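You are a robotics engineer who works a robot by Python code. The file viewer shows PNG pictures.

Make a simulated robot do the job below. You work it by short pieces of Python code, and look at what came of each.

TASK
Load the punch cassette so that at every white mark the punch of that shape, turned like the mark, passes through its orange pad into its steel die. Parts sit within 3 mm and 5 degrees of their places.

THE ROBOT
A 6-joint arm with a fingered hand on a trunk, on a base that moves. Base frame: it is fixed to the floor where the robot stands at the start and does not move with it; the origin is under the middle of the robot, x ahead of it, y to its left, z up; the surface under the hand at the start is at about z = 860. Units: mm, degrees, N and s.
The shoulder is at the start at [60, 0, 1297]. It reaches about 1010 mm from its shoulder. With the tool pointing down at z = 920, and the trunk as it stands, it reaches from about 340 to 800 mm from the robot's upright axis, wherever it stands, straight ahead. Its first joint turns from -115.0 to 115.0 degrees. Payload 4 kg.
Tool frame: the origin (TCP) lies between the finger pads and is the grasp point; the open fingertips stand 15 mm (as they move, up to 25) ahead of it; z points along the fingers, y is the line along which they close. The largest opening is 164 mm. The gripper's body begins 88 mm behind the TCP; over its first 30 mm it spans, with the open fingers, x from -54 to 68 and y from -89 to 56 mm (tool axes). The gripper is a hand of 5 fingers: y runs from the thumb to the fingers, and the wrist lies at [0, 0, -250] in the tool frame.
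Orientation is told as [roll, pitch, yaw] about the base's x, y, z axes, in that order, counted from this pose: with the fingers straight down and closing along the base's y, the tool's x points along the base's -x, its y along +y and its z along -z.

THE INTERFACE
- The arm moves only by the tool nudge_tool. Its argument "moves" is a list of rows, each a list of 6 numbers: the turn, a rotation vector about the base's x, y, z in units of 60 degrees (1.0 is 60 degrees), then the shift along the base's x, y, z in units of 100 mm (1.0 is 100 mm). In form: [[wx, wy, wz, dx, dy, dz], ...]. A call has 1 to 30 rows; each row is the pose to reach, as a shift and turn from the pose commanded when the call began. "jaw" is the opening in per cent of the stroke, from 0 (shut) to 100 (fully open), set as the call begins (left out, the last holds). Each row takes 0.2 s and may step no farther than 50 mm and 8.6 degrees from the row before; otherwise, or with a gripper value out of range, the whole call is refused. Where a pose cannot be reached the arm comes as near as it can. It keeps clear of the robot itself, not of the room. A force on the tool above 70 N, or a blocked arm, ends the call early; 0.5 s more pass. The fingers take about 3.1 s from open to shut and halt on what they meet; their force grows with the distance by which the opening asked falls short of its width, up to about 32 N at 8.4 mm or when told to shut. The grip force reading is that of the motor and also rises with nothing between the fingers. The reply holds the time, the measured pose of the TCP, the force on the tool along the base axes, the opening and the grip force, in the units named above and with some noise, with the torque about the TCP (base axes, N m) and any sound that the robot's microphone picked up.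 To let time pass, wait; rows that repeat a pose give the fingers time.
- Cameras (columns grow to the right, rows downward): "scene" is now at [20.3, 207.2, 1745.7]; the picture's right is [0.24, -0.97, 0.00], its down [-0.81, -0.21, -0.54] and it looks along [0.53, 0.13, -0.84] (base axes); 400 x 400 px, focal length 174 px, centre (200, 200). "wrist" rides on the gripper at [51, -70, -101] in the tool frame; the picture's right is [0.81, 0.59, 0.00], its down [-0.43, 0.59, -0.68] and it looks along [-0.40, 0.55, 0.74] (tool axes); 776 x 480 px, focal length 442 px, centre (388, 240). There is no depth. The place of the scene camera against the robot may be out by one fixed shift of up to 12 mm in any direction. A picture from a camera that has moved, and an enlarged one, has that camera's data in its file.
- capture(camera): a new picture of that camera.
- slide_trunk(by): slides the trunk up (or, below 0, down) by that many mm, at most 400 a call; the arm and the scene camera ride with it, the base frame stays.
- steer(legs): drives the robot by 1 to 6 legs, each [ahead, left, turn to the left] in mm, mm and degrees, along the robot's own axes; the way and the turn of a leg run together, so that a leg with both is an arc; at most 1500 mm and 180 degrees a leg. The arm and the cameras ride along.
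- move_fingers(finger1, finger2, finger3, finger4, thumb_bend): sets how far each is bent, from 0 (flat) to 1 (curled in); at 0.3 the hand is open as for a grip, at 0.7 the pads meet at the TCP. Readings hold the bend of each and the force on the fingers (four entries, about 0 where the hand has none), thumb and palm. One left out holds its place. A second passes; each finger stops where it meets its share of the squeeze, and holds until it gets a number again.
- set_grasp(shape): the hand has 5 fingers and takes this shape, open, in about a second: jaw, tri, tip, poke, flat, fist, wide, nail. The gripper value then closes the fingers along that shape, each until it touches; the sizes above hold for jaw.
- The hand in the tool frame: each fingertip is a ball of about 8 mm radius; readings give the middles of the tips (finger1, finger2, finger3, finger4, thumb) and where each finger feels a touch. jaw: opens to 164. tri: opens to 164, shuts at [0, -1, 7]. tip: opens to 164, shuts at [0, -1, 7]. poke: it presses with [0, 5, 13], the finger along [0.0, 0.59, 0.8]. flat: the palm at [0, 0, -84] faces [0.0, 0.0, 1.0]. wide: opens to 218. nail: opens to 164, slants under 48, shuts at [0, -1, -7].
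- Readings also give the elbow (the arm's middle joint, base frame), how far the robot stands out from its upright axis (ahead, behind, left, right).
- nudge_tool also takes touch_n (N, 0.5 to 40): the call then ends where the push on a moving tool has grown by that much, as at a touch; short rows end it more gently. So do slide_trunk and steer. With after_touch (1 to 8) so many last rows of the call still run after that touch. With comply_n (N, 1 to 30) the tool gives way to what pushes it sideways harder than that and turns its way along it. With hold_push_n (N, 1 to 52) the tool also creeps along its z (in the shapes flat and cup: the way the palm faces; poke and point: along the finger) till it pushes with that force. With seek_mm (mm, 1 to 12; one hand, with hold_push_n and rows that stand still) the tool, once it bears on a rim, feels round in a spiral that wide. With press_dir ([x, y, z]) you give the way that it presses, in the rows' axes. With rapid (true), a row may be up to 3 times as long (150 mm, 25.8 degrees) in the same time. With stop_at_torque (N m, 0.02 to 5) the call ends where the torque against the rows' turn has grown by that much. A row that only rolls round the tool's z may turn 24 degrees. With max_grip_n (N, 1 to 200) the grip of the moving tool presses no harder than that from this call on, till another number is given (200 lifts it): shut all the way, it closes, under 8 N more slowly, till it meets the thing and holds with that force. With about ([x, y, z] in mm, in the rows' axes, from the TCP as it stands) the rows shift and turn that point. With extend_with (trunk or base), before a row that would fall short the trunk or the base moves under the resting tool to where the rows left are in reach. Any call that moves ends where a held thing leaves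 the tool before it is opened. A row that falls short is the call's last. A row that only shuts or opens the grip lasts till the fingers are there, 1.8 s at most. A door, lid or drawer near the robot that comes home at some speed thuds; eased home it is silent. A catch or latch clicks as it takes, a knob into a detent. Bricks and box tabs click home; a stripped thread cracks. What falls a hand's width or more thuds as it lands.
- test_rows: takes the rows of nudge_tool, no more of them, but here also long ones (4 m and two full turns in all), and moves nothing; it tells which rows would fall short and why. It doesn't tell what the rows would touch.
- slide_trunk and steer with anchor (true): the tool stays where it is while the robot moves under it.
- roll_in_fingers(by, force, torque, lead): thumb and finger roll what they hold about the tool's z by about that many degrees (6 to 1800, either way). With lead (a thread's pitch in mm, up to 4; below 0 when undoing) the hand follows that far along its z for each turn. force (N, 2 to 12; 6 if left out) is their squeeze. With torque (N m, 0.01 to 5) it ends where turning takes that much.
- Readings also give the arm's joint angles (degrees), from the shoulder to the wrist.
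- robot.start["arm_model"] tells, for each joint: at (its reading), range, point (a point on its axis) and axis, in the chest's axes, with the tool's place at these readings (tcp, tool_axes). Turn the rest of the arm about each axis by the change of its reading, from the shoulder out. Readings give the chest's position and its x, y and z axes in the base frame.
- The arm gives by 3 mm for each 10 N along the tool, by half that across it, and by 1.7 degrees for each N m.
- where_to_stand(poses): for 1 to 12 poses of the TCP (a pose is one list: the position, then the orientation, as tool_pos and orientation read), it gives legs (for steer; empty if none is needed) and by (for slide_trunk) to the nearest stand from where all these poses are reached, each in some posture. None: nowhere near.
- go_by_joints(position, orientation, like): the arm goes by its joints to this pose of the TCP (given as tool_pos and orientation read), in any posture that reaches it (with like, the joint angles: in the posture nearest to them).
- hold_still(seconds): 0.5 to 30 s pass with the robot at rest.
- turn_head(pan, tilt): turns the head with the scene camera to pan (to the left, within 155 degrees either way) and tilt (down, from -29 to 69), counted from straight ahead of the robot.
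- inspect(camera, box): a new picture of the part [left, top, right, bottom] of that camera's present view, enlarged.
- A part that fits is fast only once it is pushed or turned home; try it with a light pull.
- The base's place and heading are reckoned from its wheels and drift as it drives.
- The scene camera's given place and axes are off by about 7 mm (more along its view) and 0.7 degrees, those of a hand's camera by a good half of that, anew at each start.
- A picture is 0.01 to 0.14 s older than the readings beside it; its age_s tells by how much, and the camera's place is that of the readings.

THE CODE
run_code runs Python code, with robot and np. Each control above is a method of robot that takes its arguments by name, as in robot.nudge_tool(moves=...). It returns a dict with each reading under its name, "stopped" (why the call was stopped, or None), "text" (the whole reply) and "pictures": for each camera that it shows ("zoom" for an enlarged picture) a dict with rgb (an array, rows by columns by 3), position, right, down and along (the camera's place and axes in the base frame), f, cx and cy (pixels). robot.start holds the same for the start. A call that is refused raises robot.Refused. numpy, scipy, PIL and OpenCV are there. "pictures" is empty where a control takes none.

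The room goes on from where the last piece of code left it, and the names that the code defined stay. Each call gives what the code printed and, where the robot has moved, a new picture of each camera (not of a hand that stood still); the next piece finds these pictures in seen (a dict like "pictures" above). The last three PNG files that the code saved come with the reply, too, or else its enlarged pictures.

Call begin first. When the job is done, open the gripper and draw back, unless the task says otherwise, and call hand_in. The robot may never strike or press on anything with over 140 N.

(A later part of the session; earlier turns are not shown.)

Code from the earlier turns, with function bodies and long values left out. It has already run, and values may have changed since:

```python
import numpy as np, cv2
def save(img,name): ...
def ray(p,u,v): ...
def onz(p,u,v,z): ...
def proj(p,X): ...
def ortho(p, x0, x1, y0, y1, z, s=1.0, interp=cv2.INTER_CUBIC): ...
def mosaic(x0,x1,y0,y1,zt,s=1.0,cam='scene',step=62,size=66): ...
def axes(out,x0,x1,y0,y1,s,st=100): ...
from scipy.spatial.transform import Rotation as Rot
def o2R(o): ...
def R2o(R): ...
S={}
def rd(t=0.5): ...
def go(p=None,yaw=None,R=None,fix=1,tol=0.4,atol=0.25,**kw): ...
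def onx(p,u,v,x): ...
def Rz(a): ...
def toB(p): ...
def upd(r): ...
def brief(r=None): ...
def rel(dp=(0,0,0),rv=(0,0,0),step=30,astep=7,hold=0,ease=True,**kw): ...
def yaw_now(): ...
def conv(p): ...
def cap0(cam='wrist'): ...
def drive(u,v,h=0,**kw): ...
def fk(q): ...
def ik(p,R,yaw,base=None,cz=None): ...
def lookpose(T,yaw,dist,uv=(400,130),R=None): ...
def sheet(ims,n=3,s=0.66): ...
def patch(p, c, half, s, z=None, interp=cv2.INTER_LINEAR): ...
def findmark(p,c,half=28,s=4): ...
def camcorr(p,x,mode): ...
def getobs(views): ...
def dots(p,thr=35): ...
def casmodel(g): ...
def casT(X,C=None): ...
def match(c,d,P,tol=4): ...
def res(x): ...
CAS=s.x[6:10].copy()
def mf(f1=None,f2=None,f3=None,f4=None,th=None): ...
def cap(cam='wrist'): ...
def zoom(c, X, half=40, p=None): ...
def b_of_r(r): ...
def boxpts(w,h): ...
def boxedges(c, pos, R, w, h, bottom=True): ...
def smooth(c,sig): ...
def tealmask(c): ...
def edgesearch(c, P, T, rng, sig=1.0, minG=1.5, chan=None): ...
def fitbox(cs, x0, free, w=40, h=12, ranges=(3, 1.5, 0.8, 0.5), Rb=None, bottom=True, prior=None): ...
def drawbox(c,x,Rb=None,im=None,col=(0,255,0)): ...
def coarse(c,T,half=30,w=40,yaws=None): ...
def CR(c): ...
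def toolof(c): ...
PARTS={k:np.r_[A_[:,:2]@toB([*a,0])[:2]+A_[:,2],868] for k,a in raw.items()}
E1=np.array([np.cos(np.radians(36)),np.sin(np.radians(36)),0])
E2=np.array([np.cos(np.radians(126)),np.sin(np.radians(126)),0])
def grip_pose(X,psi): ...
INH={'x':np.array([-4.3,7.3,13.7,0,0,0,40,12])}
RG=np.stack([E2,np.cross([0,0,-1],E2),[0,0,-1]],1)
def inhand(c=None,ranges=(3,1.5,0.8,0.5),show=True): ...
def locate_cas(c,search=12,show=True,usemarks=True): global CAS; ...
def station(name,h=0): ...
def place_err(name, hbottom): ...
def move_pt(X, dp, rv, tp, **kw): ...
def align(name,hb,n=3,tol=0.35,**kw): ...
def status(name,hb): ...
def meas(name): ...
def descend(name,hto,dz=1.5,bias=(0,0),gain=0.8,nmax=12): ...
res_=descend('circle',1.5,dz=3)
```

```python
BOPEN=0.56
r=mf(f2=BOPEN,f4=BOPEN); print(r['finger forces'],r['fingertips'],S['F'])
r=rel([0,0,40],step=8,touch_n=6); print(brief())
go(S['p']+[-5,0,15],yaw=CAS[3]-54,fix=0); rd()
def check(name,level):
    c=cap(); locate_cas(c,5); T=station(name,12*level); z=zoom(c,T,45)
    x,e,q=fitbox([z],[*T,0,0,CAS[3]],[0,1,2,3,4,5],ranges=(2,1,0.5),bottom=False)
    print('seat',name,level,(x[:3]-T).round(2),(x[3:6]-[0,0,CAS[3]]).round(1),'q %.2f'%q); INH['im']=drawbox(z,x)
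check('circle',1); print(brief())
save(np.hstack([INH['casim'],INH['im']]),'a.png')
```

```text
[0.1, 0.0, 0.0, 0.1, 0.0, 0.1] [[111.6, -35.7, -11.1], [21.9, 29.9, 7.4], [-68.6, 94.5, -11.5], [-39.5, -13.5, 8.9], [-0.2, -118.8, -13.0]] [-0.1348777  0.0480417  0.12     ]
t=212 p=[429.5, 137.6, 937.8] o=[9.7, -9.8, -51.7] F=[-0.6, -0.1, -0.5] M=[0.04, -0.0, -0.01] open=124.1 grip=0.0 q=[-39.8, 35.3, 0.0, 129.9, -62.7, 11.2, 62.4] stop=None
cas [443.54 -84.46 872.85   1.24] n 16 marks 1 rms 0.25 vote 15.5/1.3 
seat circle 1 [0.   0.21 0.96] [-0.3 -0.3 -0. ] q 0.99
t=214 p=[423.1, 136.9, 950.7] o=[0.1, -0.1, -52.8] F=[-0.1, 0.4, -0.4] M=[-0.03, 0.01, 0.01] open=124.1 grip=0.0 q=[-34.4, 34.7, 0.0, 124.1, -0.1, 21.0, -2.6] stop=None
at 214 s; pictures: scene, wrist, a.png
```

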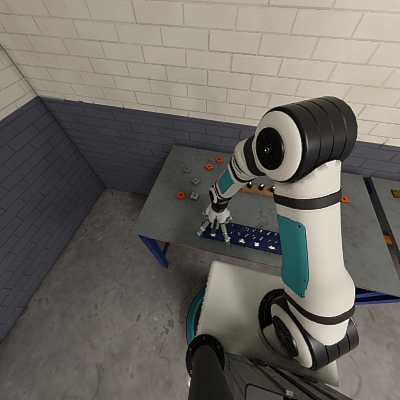

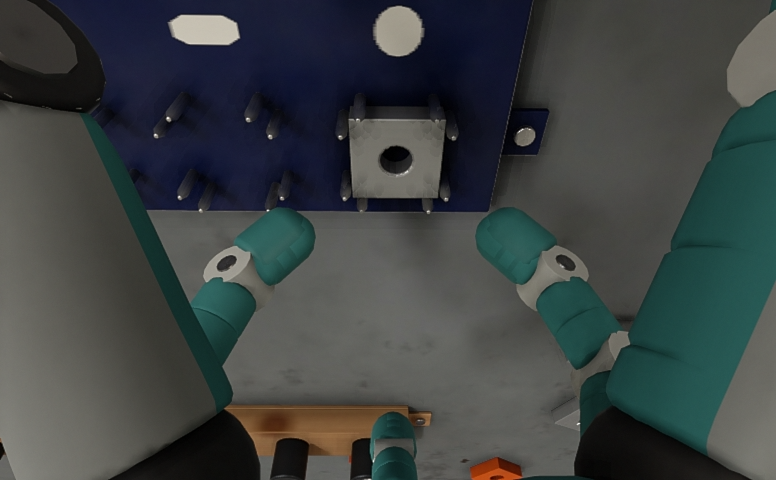

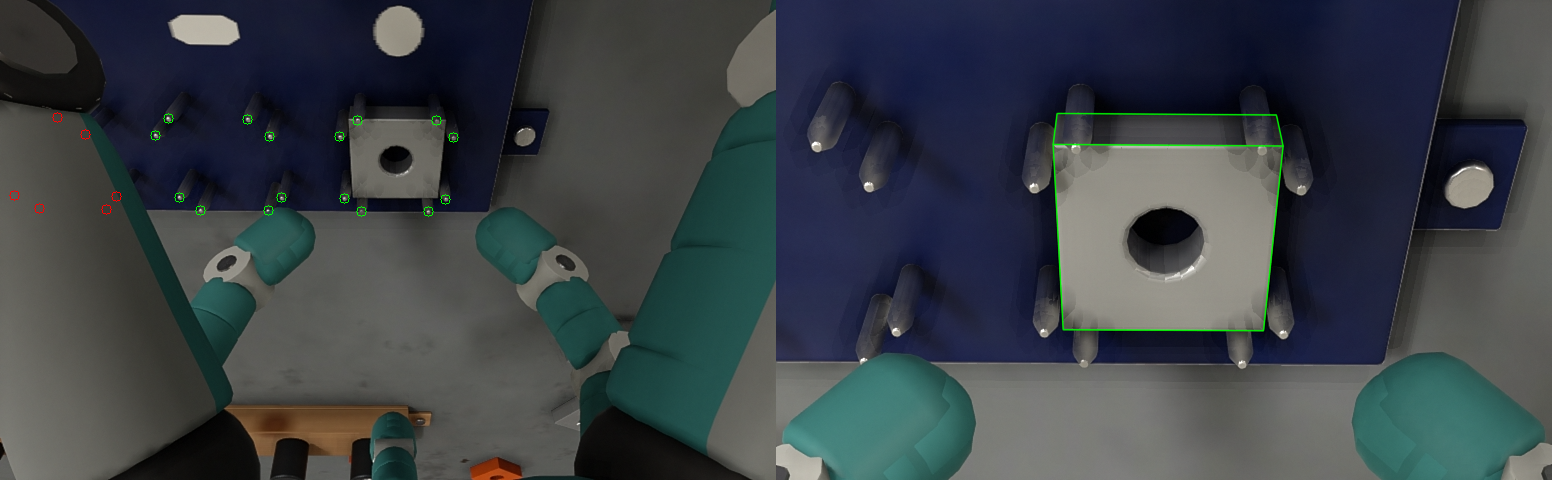

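```python
go([480,-330,1080],yaw=-90,fix=0); rd()
def szoom(X):
    c=cap0('scene'); uv=proj(c,X); return conv(robot.inspect(camera='scene',box=[int(uv[0]-20),int(uv[1]-20),int(uv[0]+20),int(uv[1]+20)])['pictures']['zoom'])
def rect(c,X,yaw,half=30,s=6):
    n=int(2*half*s); g_=(np.arange(n)-(n-1)/2)/s; A,B=np.meshgrid(-g_,-g_,indexing='ij')
    P=np.stack([A,B,0*A],-1)@Rz(yaw).T+X; uv=proj(c,P).astype(np.float32)
    return cv2.remap(np.ascontiguousarray(c['rgb']),uv[...,0]-0.5,uv[...,1]-0.5,cv2.INTER_CUBIC)
YAW={}; ims=[]
def survey(keys):
    for k in keys:
        X=PARTS[k]+[-5,-20,0]; z=szoom(X); b=coarse(z,X,half=30); YAW[k]=b[3]
        im=rect(z,np.array([b[1],b[2],868]),b[3],s=5); cv2.putText(im,'%s %.0f'%(k,b[3]),(5,18),0,0.6,(255,255,0),2); ims.append(im)
        print(k,np.round(b,1),(np.array(b[1:3])-PARTS[k][:2]).round())
survey([k for k in PARTS if k!='die_circle'])
save(sheet(ims,5,1),'a.png')
```

```text
die_hex [ 106.8  968.3 -376.2   34. ] [ 13. -33.]
die_tri [ 160.8  839.2 -240.2   12. ] [ 10. -28.]
die_half [ 179.2  697.9 -429.6   64. ] [  7. -30.]
die_square [161.4 808.9 389.9  84. ] [ 12. -16.]
die_diamond [179.8 725.5 309.7  62. ] [ 10. -16.]
die_oblong [179.7 613.4 285.4  84. ] [  8. -16.]
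pad_square [ 167.2  986.6 -105.    32. ] [ 14. -28.]
pad_half [ 179.4  624.5 -235.2   14. ] [  7. -26.]
pad_tri [166.9 828.5 116.6  44. ] [ 10. -20.]
pad_hex [162.9 953.7 197.3  30. ] [ 14. -21.]
pad_circle [173.2 868.4 253.8  50. ] [ 13. -18.]
pad_oblong [179.7 596.3 367.8  36. ] [  9. -15.]
pad_diamond [   1.5  809.2 -580.3   10. ] [  7. -21.]
at 219 s; pictures: scene, wrist, a.png
```

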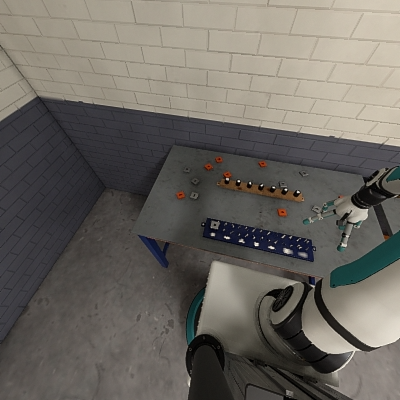

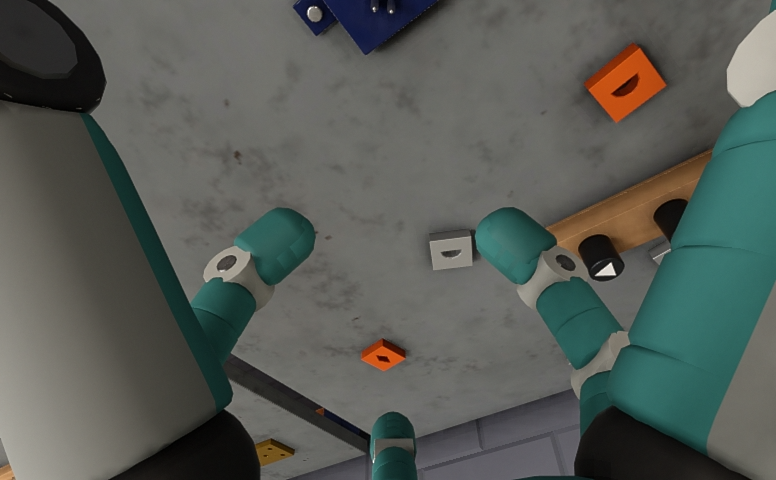

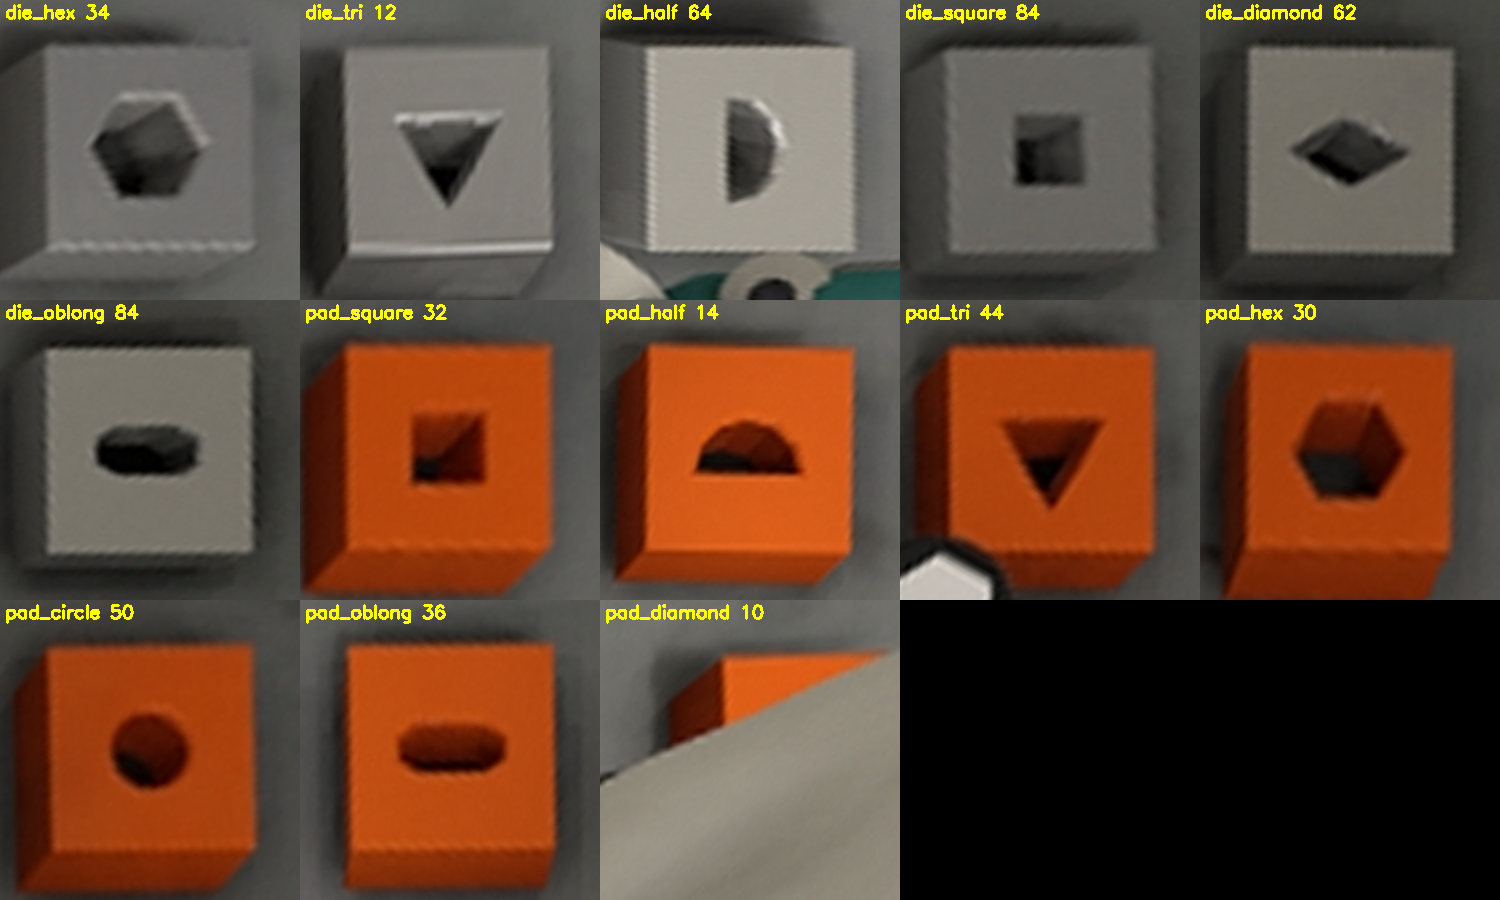

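```python
ALPHA={'die_hex':34,'die_tri':-168,'die_half':-26,'die_square':-6,'die_diamond':-28,'die_oblong':84,'pad_square':32,'pad_half':14,'pad_tri':-136,'pad_hex':30,'pad_circle':-40,'pad_oblong':36,'pad_diamond':10}
CAS0=np.array([443.3,-82.8,872.1,1.33])
def wp(X):
    X=np.array(X,float); d=Rz(CAS[3]-CAS0[3])@np.r_[X[:2]-CAS0[:2],0]; return np.array([d[0]+CAS[0],d[1]+CAS[1],X[2]])
GQ=E2*8.3+E1*0.8
ZT=990
def travel(p,psi,step=30,astep=7):
    if S['p'][2]<ZT-3: 
        r=rel([0,0,ZT-S['p'][2]],step=15)
        if r['stopped']: raise RuntimeError(r['stopped'])
    q,m=ik([p[0],p[1],max(ZT,p[2])],o2R([0,0,psi-54]),psi-54)
    if m<1: raise RuntimeError('out of reach %s %s'%(q.round(),m))
    r=go([p[0],p[1],max(ZT,p[2])],yaw=psi-54,fix=0,step=step,astep=astep)
    if r['stopped']: raise RuntimeError(r['stopped'])
def seepart(X,yaw,half=40):
    c=cap(); z=zoom(c,X,half); x,e,q=fitbox([z],[*X,0,0,yaw],[0,1,2,5]); INH['im']=drawbox(z,x); INH['z']=z
    return x,q,c
def look(key,psi=None,dist=215):
    psi=ALPHA[key] if psi is None else psi; X=wp(PARTS[key])
    p,R=lookpose(X,psi-54,dist,(392,110)); travel(p,psi); 
    if p[2]<ZT-1: go(p,yaw=psi-54,fix=0)
    rd(); c=cap(); z=zoom(c,X,55); b=coarse(z,X,half=28)
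    yaw=b[3]+90*round((psi-b[3])/90)
    x,e,q=fitbox([z],[b[1],b[2],869,0,0,yaw],[0,1,5]); x,e,q=fitbox([z],x,[0,1,2,5],ranges=(1.5,0.8,0.5))
    print('look',key,x[[0,1,2,5]].round(1),'off',(x[:2]-X[:2]).round(1),'score %.0f q %.2f'%(b[0],q))
    INH['rect']=rect(z,x[:3],x[5],s=8); INH['im']=drawbox(z,x); INH['part']=x
    if q<0.6 or abs(x[5]-psi)>10 or abs(x[2]-869)>6: raise RuntimeError('bad look')
    return x
def grab(x,psi=None,unused=None):
    psi=x[5] if psi is None else psi; off=psi-x[5]
    R=o2R([0,0,psi-54]); p=x[:3]-R@(GQ+[0,0,40])
    q,m=ik(p-[0,0,35],R,psi-54)
    if m<1: raise RuntimeError('out of reach %s %s'%(q.round(),m))
    go([p[0],p[1],S['p'][2]],yaw=psi-54,fix=0,step=20)
    if unused: mf(**unused)
    r=go(p,yaw=psi-54,fix=0,step=15,hold=2)
    if r['stopped']: raise RuntimeError(r['stopped'])
    for zt in (14,10,10):
        x,q,c=seepart(x[:3],x[5]); tp,tR=toolof(c)
        if q<0.5: raise RuntimeError('lost part')
        Rt=o2R([0,0,x[5]+off-54]); rv=Rot.from_matrix(Rt@tR.T).as_rotvec(degrees=True); d=x[:3]-Rt@(GQ+[0,0,zt])-tp
        if np.linalg.norm(d[:2])<0.5 and abs(d[2])<2 and abs(rv[2])<0.5: break
        r=rel(d,rv,step=8,hold=2,touch_n=8)
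        if r['stopped']: raise RuntimeError(r['stopped'])
    r=rel([0,0,-9],step=1,ease=False,touch_n=2.5)
    x,q,c=seepart(x[:3],x[5]); tp,tR=toolof(c); L=tR.T@(x[:3]-tp)
    print('touch',bool(r['stopped']),'e1 %.2f e2 %.2f z %.2f'%(L@E1,L@E2,L[2]),S['r']['finger forces'])
    if not r['stopped'] or L[2]>8.5: raise RuntimeError('no table touch')
    mf(f2=0.66,f4=0.66); rd(0.6); print('shut',S['r']['finger forces'],S['F'].round(1))
    rel([0,0,14],step=2,ease=False,hold=2)
    INH['x']=np.array([*(GQ+[0,0,13.5]),0,0,0,40,12]); inhand(ranges=(4,2,1,0.5))
    if INH['q']<0.5 or INH['x'][2]>16.5: raise RuntimeError('bad hold')
def place(name,level,dpsi=0):
    INH['dpsi']=dpsi; psi=CAS[3]+dpsi
    p,R=grip_pose(station(name,62)+Rz(psi)@[-12,0,0],psi)
    travel(p,psi,step=22,astep=5); go(p,yaw=psi-54,fix=0,step=15,hold=2)
    c=cap(); ok=locate_cas(c,14); inhand(c)
    if not ok or INH['q']<0.5: raise RuntimeError('lost')
    dp,rv=place_err(name,25); move_pt(INH['w'][:3],dp,rv,toolof(c)[0],step=8,astep=3,hold=2)
    return lower(name,level)
def lower(name,level):
    h0=12*(level-1)
    s=descend(name,13.5,dz=1.7,bias=(0.1,0),nmax=20)
    if s=='ok' and level==1: s=descend(name,1.5,dz=3.5)
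    if s!='ok': raise RuntimeError(s)
    r=rel([0,0,-5],step=1,ease=False,touch_n=2.5); rd(); b=meas(name)[0]
    if b[2]>h0+1.6: raise RuntimeError('not down')
    release(name,level)
def release(name,level):
    mf(f2=BOPEN,f4=BOPEN)
    r=rel([0,0,40],step=8,touch_n=6)
    if r['stopped']: raise RuntimeError(r['stopped'])
    psi=CAS[3]+INH['dpsi']; go(S['p']+Rz(psi)@[-8,0,10],yaw=psi-54,fix=0,hold=2); check(name,level)
def show(): save(np.hstack([INH['casim'],INH['im']]),'a.png')
x=look('die_half'); rc=INH['rect']; grab(x)
save(np.hstack([rc,INH['im']]),'a.png')
```

```text
look die_half [ 692.  -400.8  869.9  -25.5] off [1.2 0.6] score 180 q 1.00
touch True e1 0.86 e2 9.35 z 6.54 [0.1, 0.7, 0.0, 0.2, 0.1, 0.0]
shut [0.0, 3.0, 0.0, 9.4, 0.1, 0.0] [ 0.1 -2.3  6.6]
in hand [-0.28, 9.73, 12.37, 4.63, -0.39, 0.02] q 0.77 ff [0.1, 3.4, 0.0, 3.5, 0.1, 0.0] F [ 0.1  0.3 -1. ]
at 234 s; pictures: scene, wrist, a.png
```

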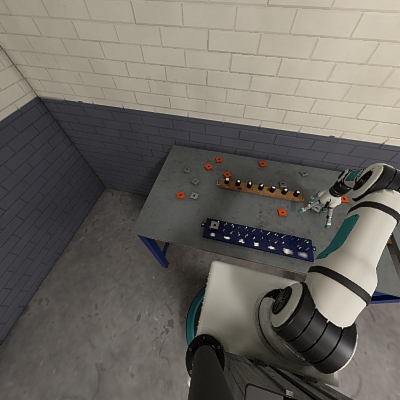

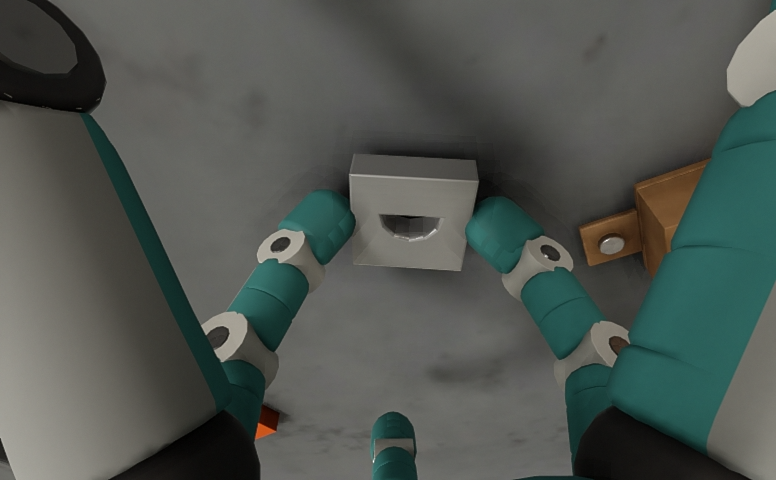

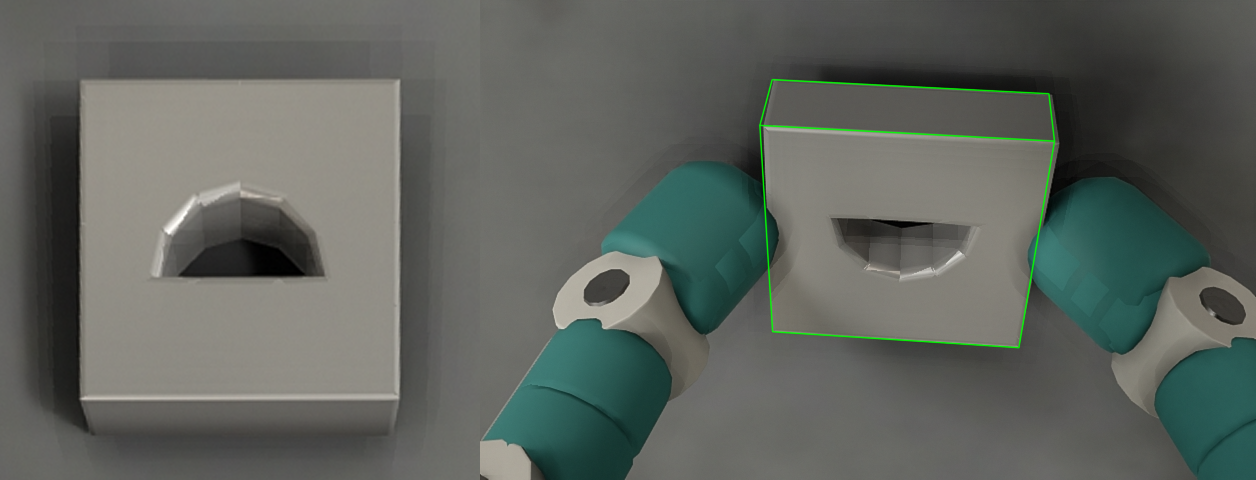

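```python
print(S['r']['text']); inhand()
r=mf(f2=0.66,f4=0.66); r=rd(0.6); print(r['bend'],r['fingertips'],r['finger forces'],r.get('touch')); inhand()
print(INH['w'])
save(INH['im'],'a.png')
```

```text
time: 233.6
tool_pos: [787.3, 20.3, 890.9]
orientation: [0.1, 0.0, -47.8]
ft_force: [-0.4, -0.1, -1.8]
mean force: [-0.08, 0.36, -1.03]
moment: [-0.03, 0.03, 0.05]
opening: 124.1
grasp_force: 3.5
shape: fingers
bend: [0.0, 0.57, 0.0, 0.61, 0.0]
finger forces: [0.1, 3.4, 0.0, 3.5, 0.1, 0.0]
fingertips: [[111.6, -35.7, -11.1], [20.5, 25.1, 8.5], [-68.6, 94.5, -11.5], [-20.7, -7.3, 11.9], [-0.2, -118.8, -13.0]]
touch: [-, [15.2, 21.7, 10.3], -, [-16.3, -2.7, 12.2], -]
joint angles: [26.5, 68.7, 0.0, 64.0, 0.0, 47.1, -36.8]
elbow: [462.3, -11.0, 1390.8]
joints allow a turn about the tool's z of: [210.0, -130.0]
trunk travel left (down, up): [-825.0, 165.0]
robot x, y, heading: [72.8, -75.6, 31.9]
stands out: [778.0, 348.0, 308.0, 361.0]
chest position: [74.2, -72.9, 1297.1]
chest axes: [[0.8487, 0.5289, -0.0022], [-0.5289, 0.8487, 0.0004], [0.0021, 0.0008, 1.0]]
head pan, tilt: [14.0, 57.1]
in hand [0.16, 9.62, 11.92, 3.42, -0.06, -0.92] q 0.84 ff [0.1, 3.4, 0.0, 3.5, 0.1, 0.0] F [ 0.1  0.3 -1. ]
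[0.0, 0.59, 0.0, 0.59, 0.0] [[111.6, -35.7, -11.1], [15.2, 22.3, 10.7], [-68.6, 94.5, -11.5], [-25.3, -10.4, 11.4], [-0.2, -118.8, -13.0]] [0.0, 2.7, 0.1, 2.6, 0.0, 0.0] [None, [11.0, 18.1, 10.2], None, [-20.2, -6.2, 11.3], None]
in hand [-0.96, 8.56, 12.02, -2.39, 0.5, -1.82] q 0.66 ff [0.0, 2.7, 0.1, 2.6, 0.0, 0.0] F [-0.1  0.1 -1.5]
[ 6.89196393e+02 -3.96171252e+02  8.80352134e+02 -2.39294383e+00
  5.04791241e-01 -1.81549754e+00  4.00000000e+01  1.20000000e+01]
at 235 s; pictures: scene, wrist, a.png
```

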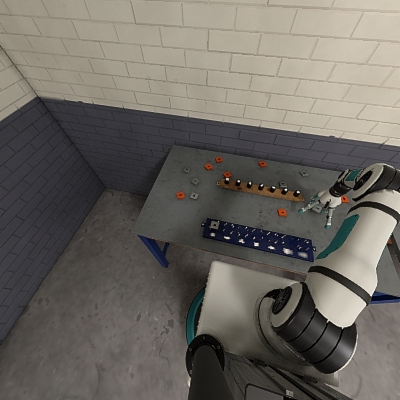

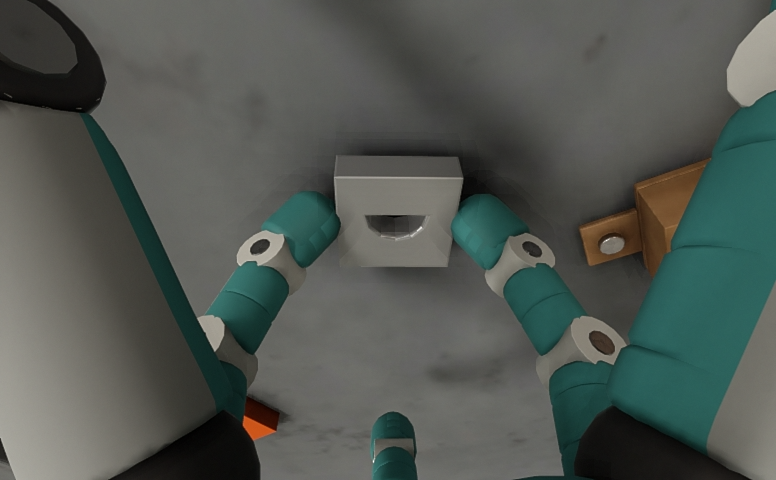

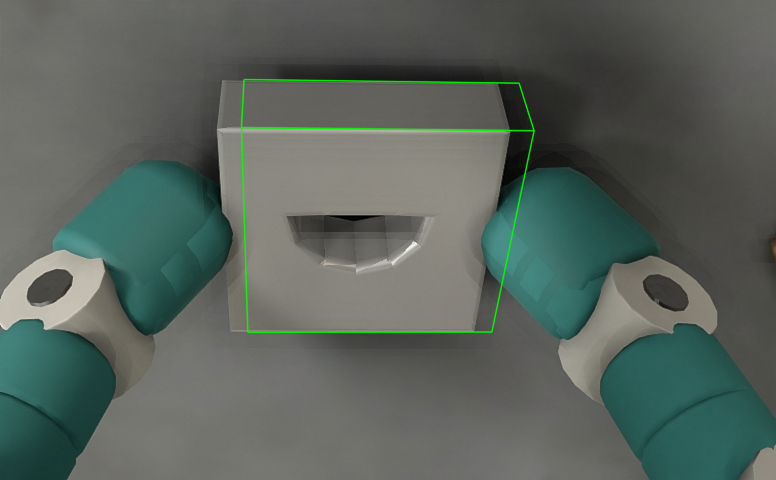

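```python
def inhand(c=None,ranges=(3,1.5,0.8,0.5),show=True,wide=False):
    c=cap() if c is None else c
    tp,tR=toolof(c); x0=INH['x'].copy(); x0[:3]=tp+tR@x0[:3]
    z=zoom(c,x0[:3],36)
    best=fitbox([z],x0,[0,1,2,3,4,5],Rb=tR@RG,ranges=ranges)
    if wide or best[2]<0.72:
        for d1,d2 in ((-4,0),(-2,0),(2,0),(4,0),(0,2),(0,-2)):
            x1=x0.copy(); x1[:3]+=tR@(E1*d1+E2*d2); x1[3]=0
            b=fitbox([z],x1,[0,1,2,3,4,5],Rb=tR@RG,ranges=(3,2,1.2,0.8,0.5))
            if b[2]>best[2]+0.02: best=b
    x,e,q=best
    INH['im']=drawbox(z,x,tR@RG); INH['w']=x.copy(); INH['Rw']=tR@RG@Rot.from_euler('xyz',x[3:6],degrees=True).as_matrix(); INH['q']=q
    x=x.copy(); x[:3]=tR.T@(x[:3]-tp)
    if q>0.5: INH['x']=x
    if show: print('in hand e1 %.2f e2 %.2f z %.2f'%(x[:3]@E1,x[:3]@E2,x[2]),x[3:6].round(1).tolist(),'q %.2f'%q,'ff',S['r']['finger forces'],'F',S['F'].round(1))
    return x
inhand(wide=True)
rel([0,0,-7],step=3,hold=2); inhand()
for b in (0.7,0.8):
    r=mf(f2=b,f4=b); r=rd(1.0); print(b,r['bend'],r['fingertips'][1],r['fingertips'][3],r['finger forces'],r.get('touch')); inhand(wide=True)
save(INH['im'],'a.png')
```

```text
in hand e1 1.13 e2 7.58 z 12.11 [-1.7, 0.4, -1.2] q 0.84 ff [0.0, 2.7, 0.1, 2.6, 0.0, 0.0] F [-0.1  0.1 -1.5]
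in hand e1 1.14 e2 7.57 z 12.09 [-1.6, 0.5, -1.3] q 0.84 ff [0.1, 2.7, 0.0, 2.7, 0.0, 0.0] F [ 0.2  0.2 -0.9]
0.7 [0.0, 0.59, 0.0, 0.58, 0.0] [16.0, 20.7, 12.7] [-25.0, -11.0, 13.5] [0.0, 4.5, 0.0, 4.6, 0.0, 0.0] [None, [10.4, 17.8, 13.3], None, [-20.1, -7.2, 12.9], None]
in hand e1 0.63 e2 6.98 z 14.85 [-0.3, -0.5, -1.4] q 0.83 ff [0.0, 4.5, 0.0, 4.6, 0.0, 0.0] F [ 0.4 -0.3 -0.8]
0.8 [0.0, 0.59, 0.0, 0.59, 0.0] [18.0, 19.5, 13.3] [-22.9, -10.6, 13.3] [0.1, 9.0, 0.0, 9.1, 0.0, 0.0] [None, [11.8, 16.4, 12.3], None, [-17.7, -7.7, 13.0], None]
in hand e1 1.43 e2 4.88 z 14.57 [-0.5, -0.2, -1.2] q 0.82 ff [0.1, 9.0, 0.0, 9.1, 0.0, 0.0] F [ 0.  -0.1 -1.2]
at 240 s; pictures: scene, wrist, a.png
```

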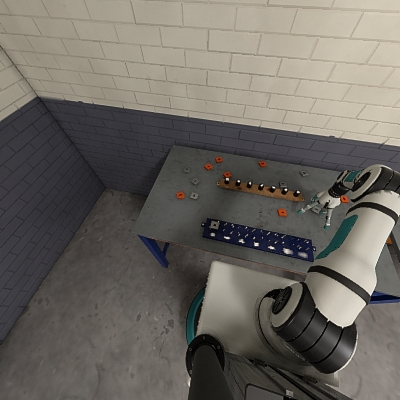

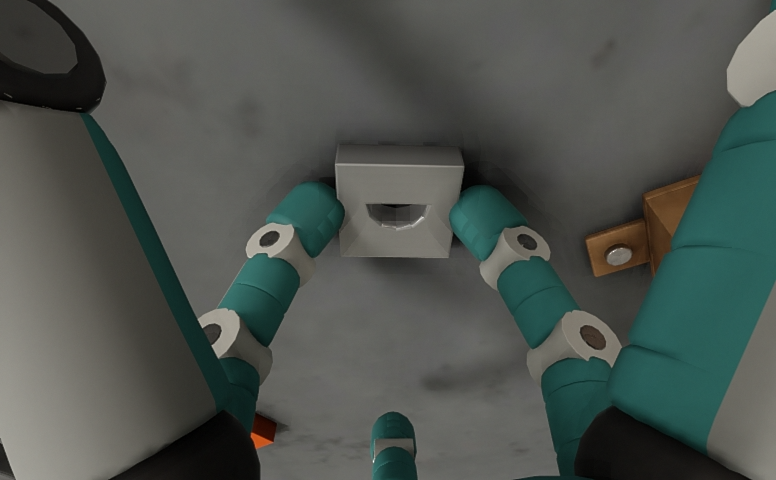

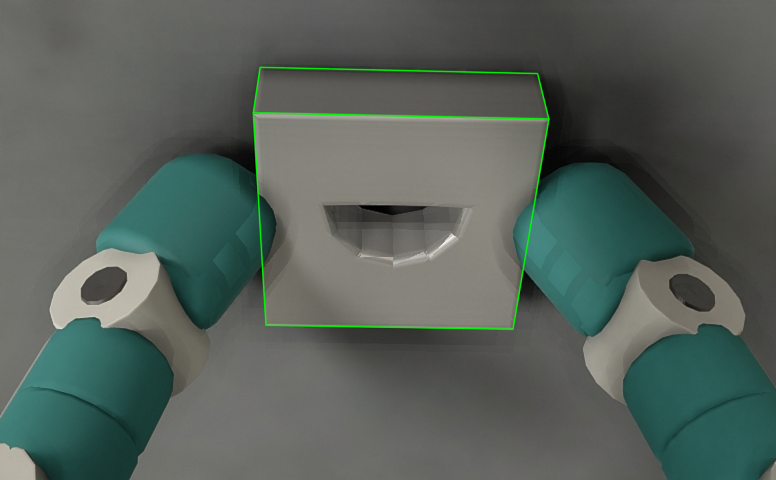

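```python
rel([0,0,4],step=2,hold=2); a=inhand(); rd(5); b=inhand()
if abs(a[2]-b[2])<0.2: place('half',1)
show()
```

```text
in hand e1 1.43 e2 4.86 z 14.59 [-0.6, 0.4, -1.2] q 0.82 ff [0.1, 8.9, 0.0, 8.8, 0.1, 0.0] F [ 0.4  0.1 -1.4]
in hand e1 1.43 e2 4.87 z 14.59 [-0.6, 0.4, -1.2] q 0.82 ff [0.0, 8.8, 0.0, 8.9, 0.0, 0.0] F [ 0.  -0.1 -1.4]
cas [443.35 -82.14 872.76   1.39] n 15 marks 3 rms 0.39 vote 14.4/4.4 
in hand e1 1.48 e2 4.95 z 14.61 [-0.6, 0.6, -1.2] q 0.83 ff [0.1, 8.9, 0.1, 8.9, 0.0, 0.0] F [ 0.4 -0.3 -1.1]
  bottom [-0.4, -0.12, 26.41] rv [-0.3, -0.4, -0.1] pitch 0.7 z 14.6 F [-0.1, -0.2, -1.6] q 0.82 
  bottom [-0.28, -0.49, 23.91] rv [-0.3, -0.4, -0.1] pitch 0.7 z 14.6 F [-0.2, 0.1, -1.5] q 0.82 
  bottom [0.88, 0.1, 21.94] rv [-0.4, -0.2, -0.2] pitch 0.7 z 14.6 F [0.4, 0.2, -1.2] q 0.82 
  bottom [-0.3, 0.18, 20.9] rv [-0.3, -0.3, -0.1] pitch 0.7 z 14.6 F [-0.3, 0.2, -1.5] q 0.82 
  bottom [0.01, -0.51, 19.08] rv [-0.4, -0.2, -0.2] pitch 0.7 z 14.6 F [-0.1, -0.0, -1.4] q 0.82 
  bottom [-0.72, 0.36, 17.45] rv [-0.3, -0.1, -0.1] pitch 0.7 z 14.6 F [-0.0, 0.1, -1.3] q 0.82 
  bottom [-0.78, 0.4, 17.5] rv [-0.3, -0.1, -0.1] pitch 0.7 z 14.6 F [-0.0, -0.0, -1.5] q 0.82 
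  bottom [0.22, -0.36, 17.39] rv [-0.3, -0.6, -0.2] pitch 1.0 z 14.5 F [-0.6, 0.0, -1.0] q 0.82 
  bottom [0.38, -0.1, 15.76] rv [-0.1, 3.9, 0.3] pitch -3.5 z 14.3 F [-0.9, -0.2, -0.5] q 0.83 
  bottom [-0.08, 0.1, 13.69] rv [-0.3, -4.1, 0.2] pitch 1.3 z 14.5 F [-0.7, 0.2, -1.2] q 0.82 
  bottom [-0.1, 0.11, 13.68] rv [-0.4, -4.1, 0.2] pitch 1.4 z 14.5 F [-0.7, 0.2, -1.2] q 0.82 
Traceback (most recent call last):
  File "code39", line 3, in <module>
    if abs(a[2]-b[2])<0.2: place('half',1)
                           ~~~~~^^^^^^^^^^
  File "code36", line 61, in place
    return lower(name,level)
  File "code36", line 66, in lower
    if s!='ok': raise RuntimeError(s)
                ^^^^^^^^^^^^^^^^^^^^^
RuntimeError: tilt
at 263 s; pictures: scene, wrist, 475_zoom.png, 478_zoom.png, 480_zoom.png
```

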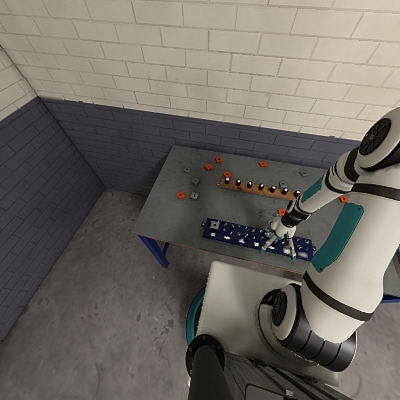

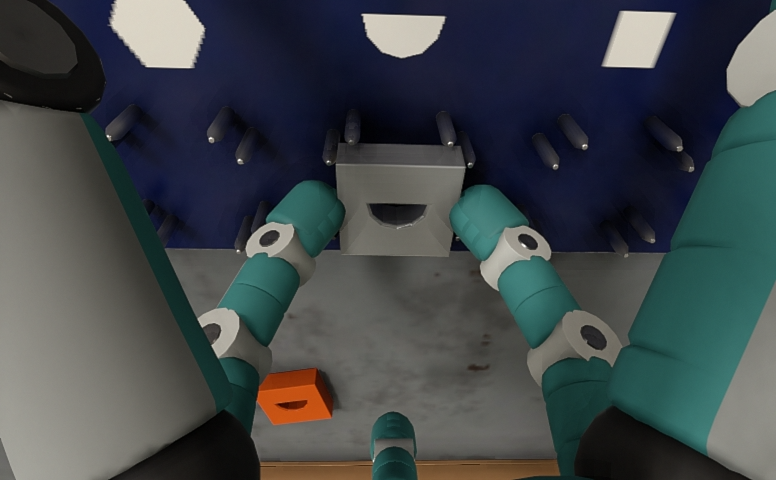

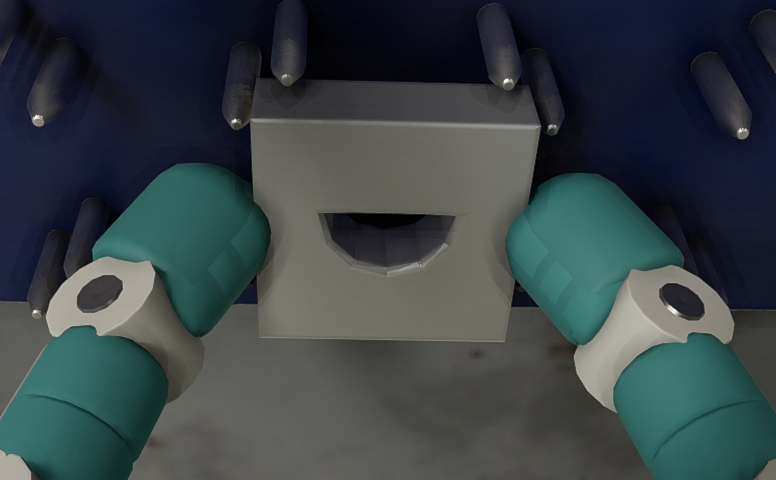

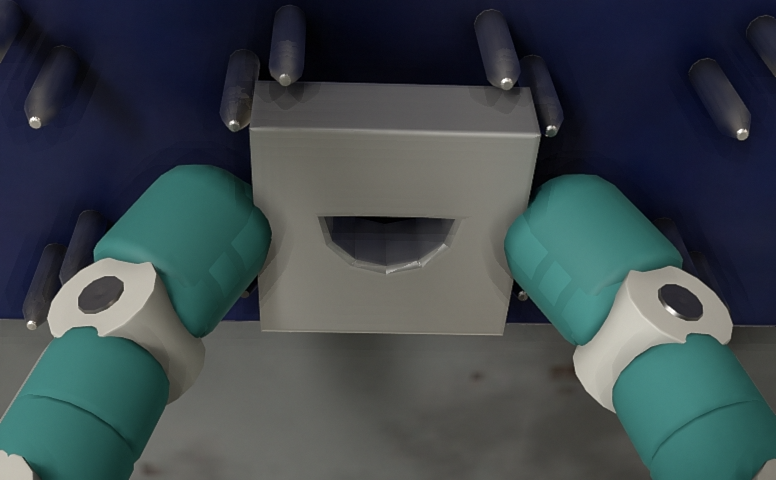

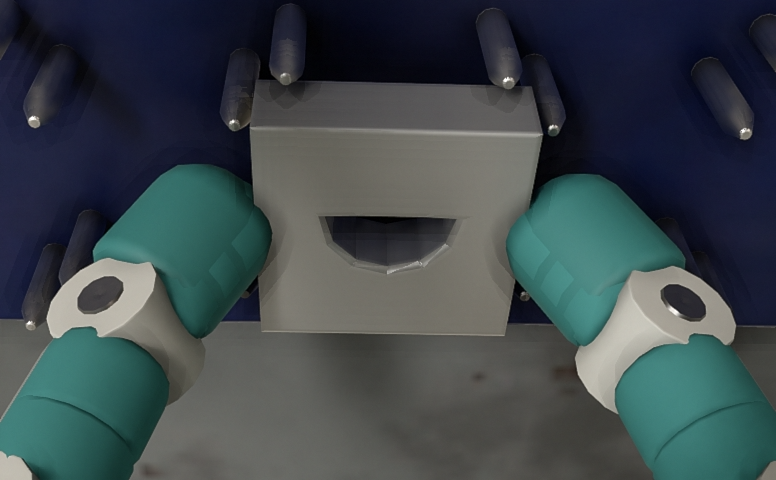

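```python
def descend(name,hto,dz=1.5,bias=(0,0),gain=0.8,nmax=14):
    for i in range(nmax):
        b,rv,Xb,tp,ok=meas(name)
        if not ok: return 'lost'
        tilt=np.hypot(rv[0],rv[1])
        if b[2]<hto+0.4 and tilt<3: return 'ok'
        if tilt>9: return 'tilt'
        if b[2]>18.5:
            e=np.array(bias)-b[:2]; rvc=np.where(np.abs(rv)>[0.9,0.9,0.5],rv*0.85,0); X=Xb
        else:
            X=INH['w'][:3]; e=np.array(bias)-(X-station(name))[:2]; rvc=np.array([0,0,rv[2]*0.8 if abs(rv[2])>0.6 else 0])
        lim=0.6 if b[2]>14 else 1.0
        st=max(0,min(dz,b[2]-hto)) if ((np.abs(e).max()<lim and tilt<3) or b[2]>21) else 0.0
        if b[2]>23.5: st=b[2]-21.8
        r=move_pt(X,np.r_[e*gain,-st],rvc,tp,hold=2,ease=False)
        if r['stopped']: return r['stopped']
        if S['F'][2]>3: meas(name); return 'force'
    return 'n'
def lower(name,level):
    h0=12*(level-1)
    s=descend(name,13.5,dz=1.7,bias=(0.0,0),nmax=22)
    if s=='ok' and level==1: s=descend(name,1.5,dz=3.5)
    if s!='ok': show(); raise RuntimeError(s)
    r=rel([0,0,-5],step=1,ease=False,touch_n=2.5); rd(); b=meas(name)[0]
    if b[2]>h0+1.6: show(); raise RuntimeError('not down')
    release(name,level)
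lower('half',1); show()
```

```text
bottom [-0.09, 0.11, 13.68] rv [-0.3, -4.1, 0.2] pitch 1.4 z 14.5 F [-0.7, 0.2, -1.2] q 0.82 
  bottom [-0.12, 0.23, 13.63] rv [-0.3, -4.1, 0.1] pitch 1.4 z 14.5 F [-0.3, -0.1, -1.3] q 0.82 
  bottom [-0.14, 0.23, 13.66] rv [-0.3, -4.1, 0.1] pitch 1.4 z 14.5 F [-0.4, -0.1, -1.1] q 0.82 
  bottom [-0.49, 0.25, 13.35] rv [-0.3, -2.6, 0.3] pitch -0.1 z 14.5 F [0.2, -0.1, -1.4] q 0.82 
  bottom [-0.51, 0.24, 13.37] rv [-0.3, -2.6, 0.3] pitch -0.1 z 14.5 F [0.2, -0.1, -1.4] q 0.82 
  bottom [-0.32, 0.02, 10.68] rv [-0.3, -3.8, 0.2] pitch 1.0 z 14.5 F [-0.6, -0.1, -1.4] q 0.82 
  bottom [-0.32, 0.22, 10.51] rv [-0.3, -3.6, 0.2] pitch 0.9 z 14.5 F [-0.0, 0.2, -0.9] q 0.81 
  bottom [-0.3, 0.26, 10.49] rv [-0.3, -3.7, 0.2] pitch 0.9 z 14.5 F [-0.3, -0.2, -1.2] q 0.81 
  bottom [-0.57, 0.3, 9.25] rv [-0.3, -2.3, 0.1] pitch -0.5 z 14.5 F [0.7, -0.1, -1.1] q 0.82 
  bottom [-0.24, -0.21, 5.55] rv [0.0, -2.0, 0.1] pitch -0.6 z 14.5 F [0.2, 0.9, -1.4] q 0.82 
  bottom [-0.44, -0.2, 2.37] rv [0.1, -1.5, 0.2] pitch -1.2 z 14.6 F [0.6, 0.1, -1.1] q 0.79 
  bottom [-0.45, -0.3, 1.44] rv [0.4, -1.4, 0.1] pitch -1.3 z 14.5 F [0.6, 1.3, -1.3] q 0.79 
  bottom [0.27, 0.33, 0.77] rv [0.2, 0.6, 0.4] pitch -3.3 z 14.4 F [-0.0, -0.3, -0.6] q 0.76 
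cas [443.33 -82.7  871.93   1.36] n 26 marks 1 rms 0.37 vote 23.7/1.3 
seat half 1 [-0.07  0.33  1.28] [-0.5 -0.4 -0.2] q 0.98
at 277 s; pictures: scene, wrist, a.png
```

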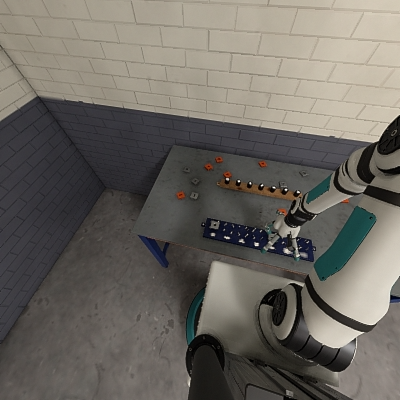

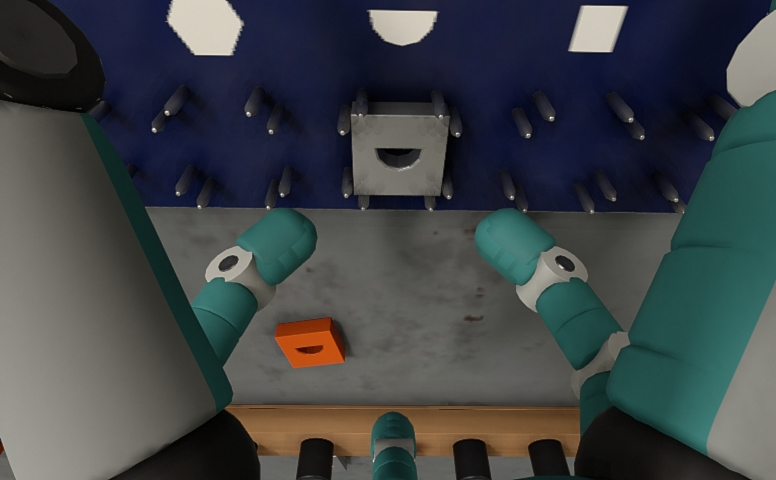

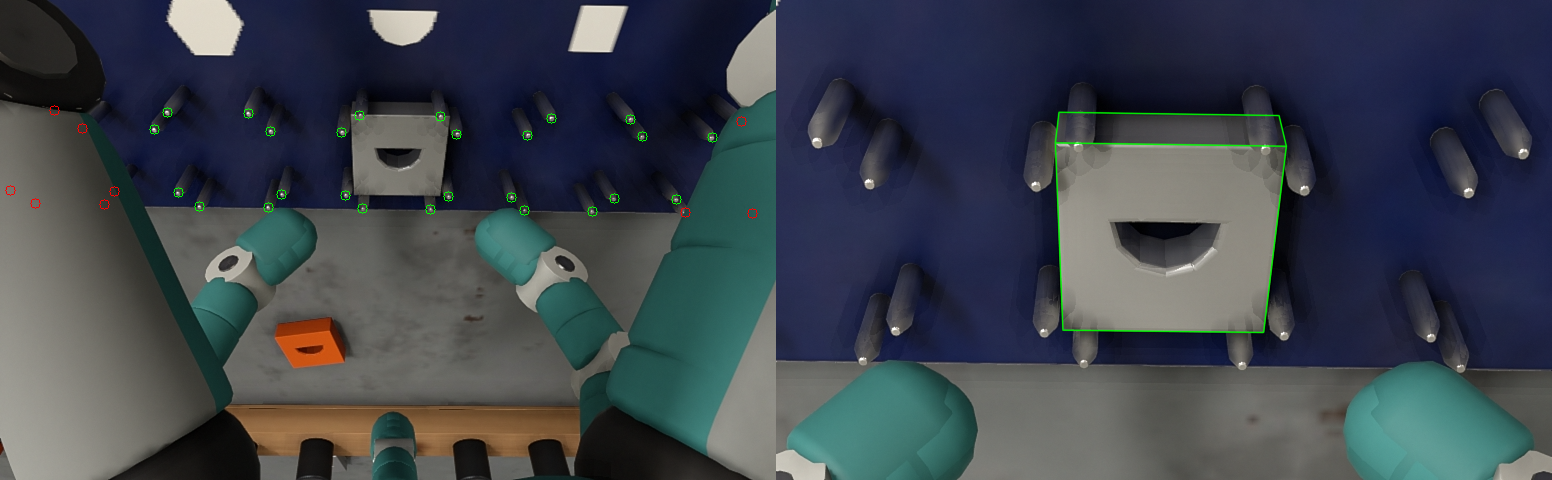

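```python
RK=[]
for T,psi,d in [((760,-230,900),0,250),((760,-230,900),-70,250),((760,50,900),0,250),((760,50,900),60,250)]:
    p,R=lookpose(T,psi-54,d,(392,130)); travel(p,psi); rd(); c=cap(); RK.append((c,zoom(c,T,75))); print(brief())
save(sheet([a[1]['rgb'] for a in RK],2,1),'a.png')
```

```text
t=282 p=[724.1, -233.2, 1018.1] o=[-0.3, -0.2, -54.3] F=[-0.1, 0.3, 0.1] M=[0.02, 0.02, 0.01] open=124.1 grip=0.1 q=[11.7, 53.2, 0.0, 73.1, -0.4, 53.7, -47.0] stop=None
t=285 p=[750.0, -199.5, 1019.7] o=[0.0, 0.0, -123.7] F=[0.2, 0.2, 0.1] M=[-0.02, 0.03, 0.0] open=124.1 grip=0.1 q=[8.6, 56.0, 0.0, 67.5, 0.0, 56.3, 25.3] stop=None
t=288 p=[727.1, 49.0, 1017.3] o=[0.3, -0.1, -54.3] F=[-0.1, -0.5, -0.4] M=[0.0, 0.02, 0.01] open=124.1 grip=0.1 q=[-12.7, 54.0, 0.0, 71.6, 0.1, 54.0, -22.8] stop=None
t=292 p=[743.0, 18.0, 1019.6] o=[-0.2, 0.5, 6.1] F=[0.2, -0.3, -0.1] M=[-0.0, 0.01, 0.02] open=124.1 grip=0.0 q=[-9.9, 55.9, 0.0, 67.6, -0.2, 56.7, -85.8] stop=None
at 292 s; pictures: scene, wrist, a.png
```

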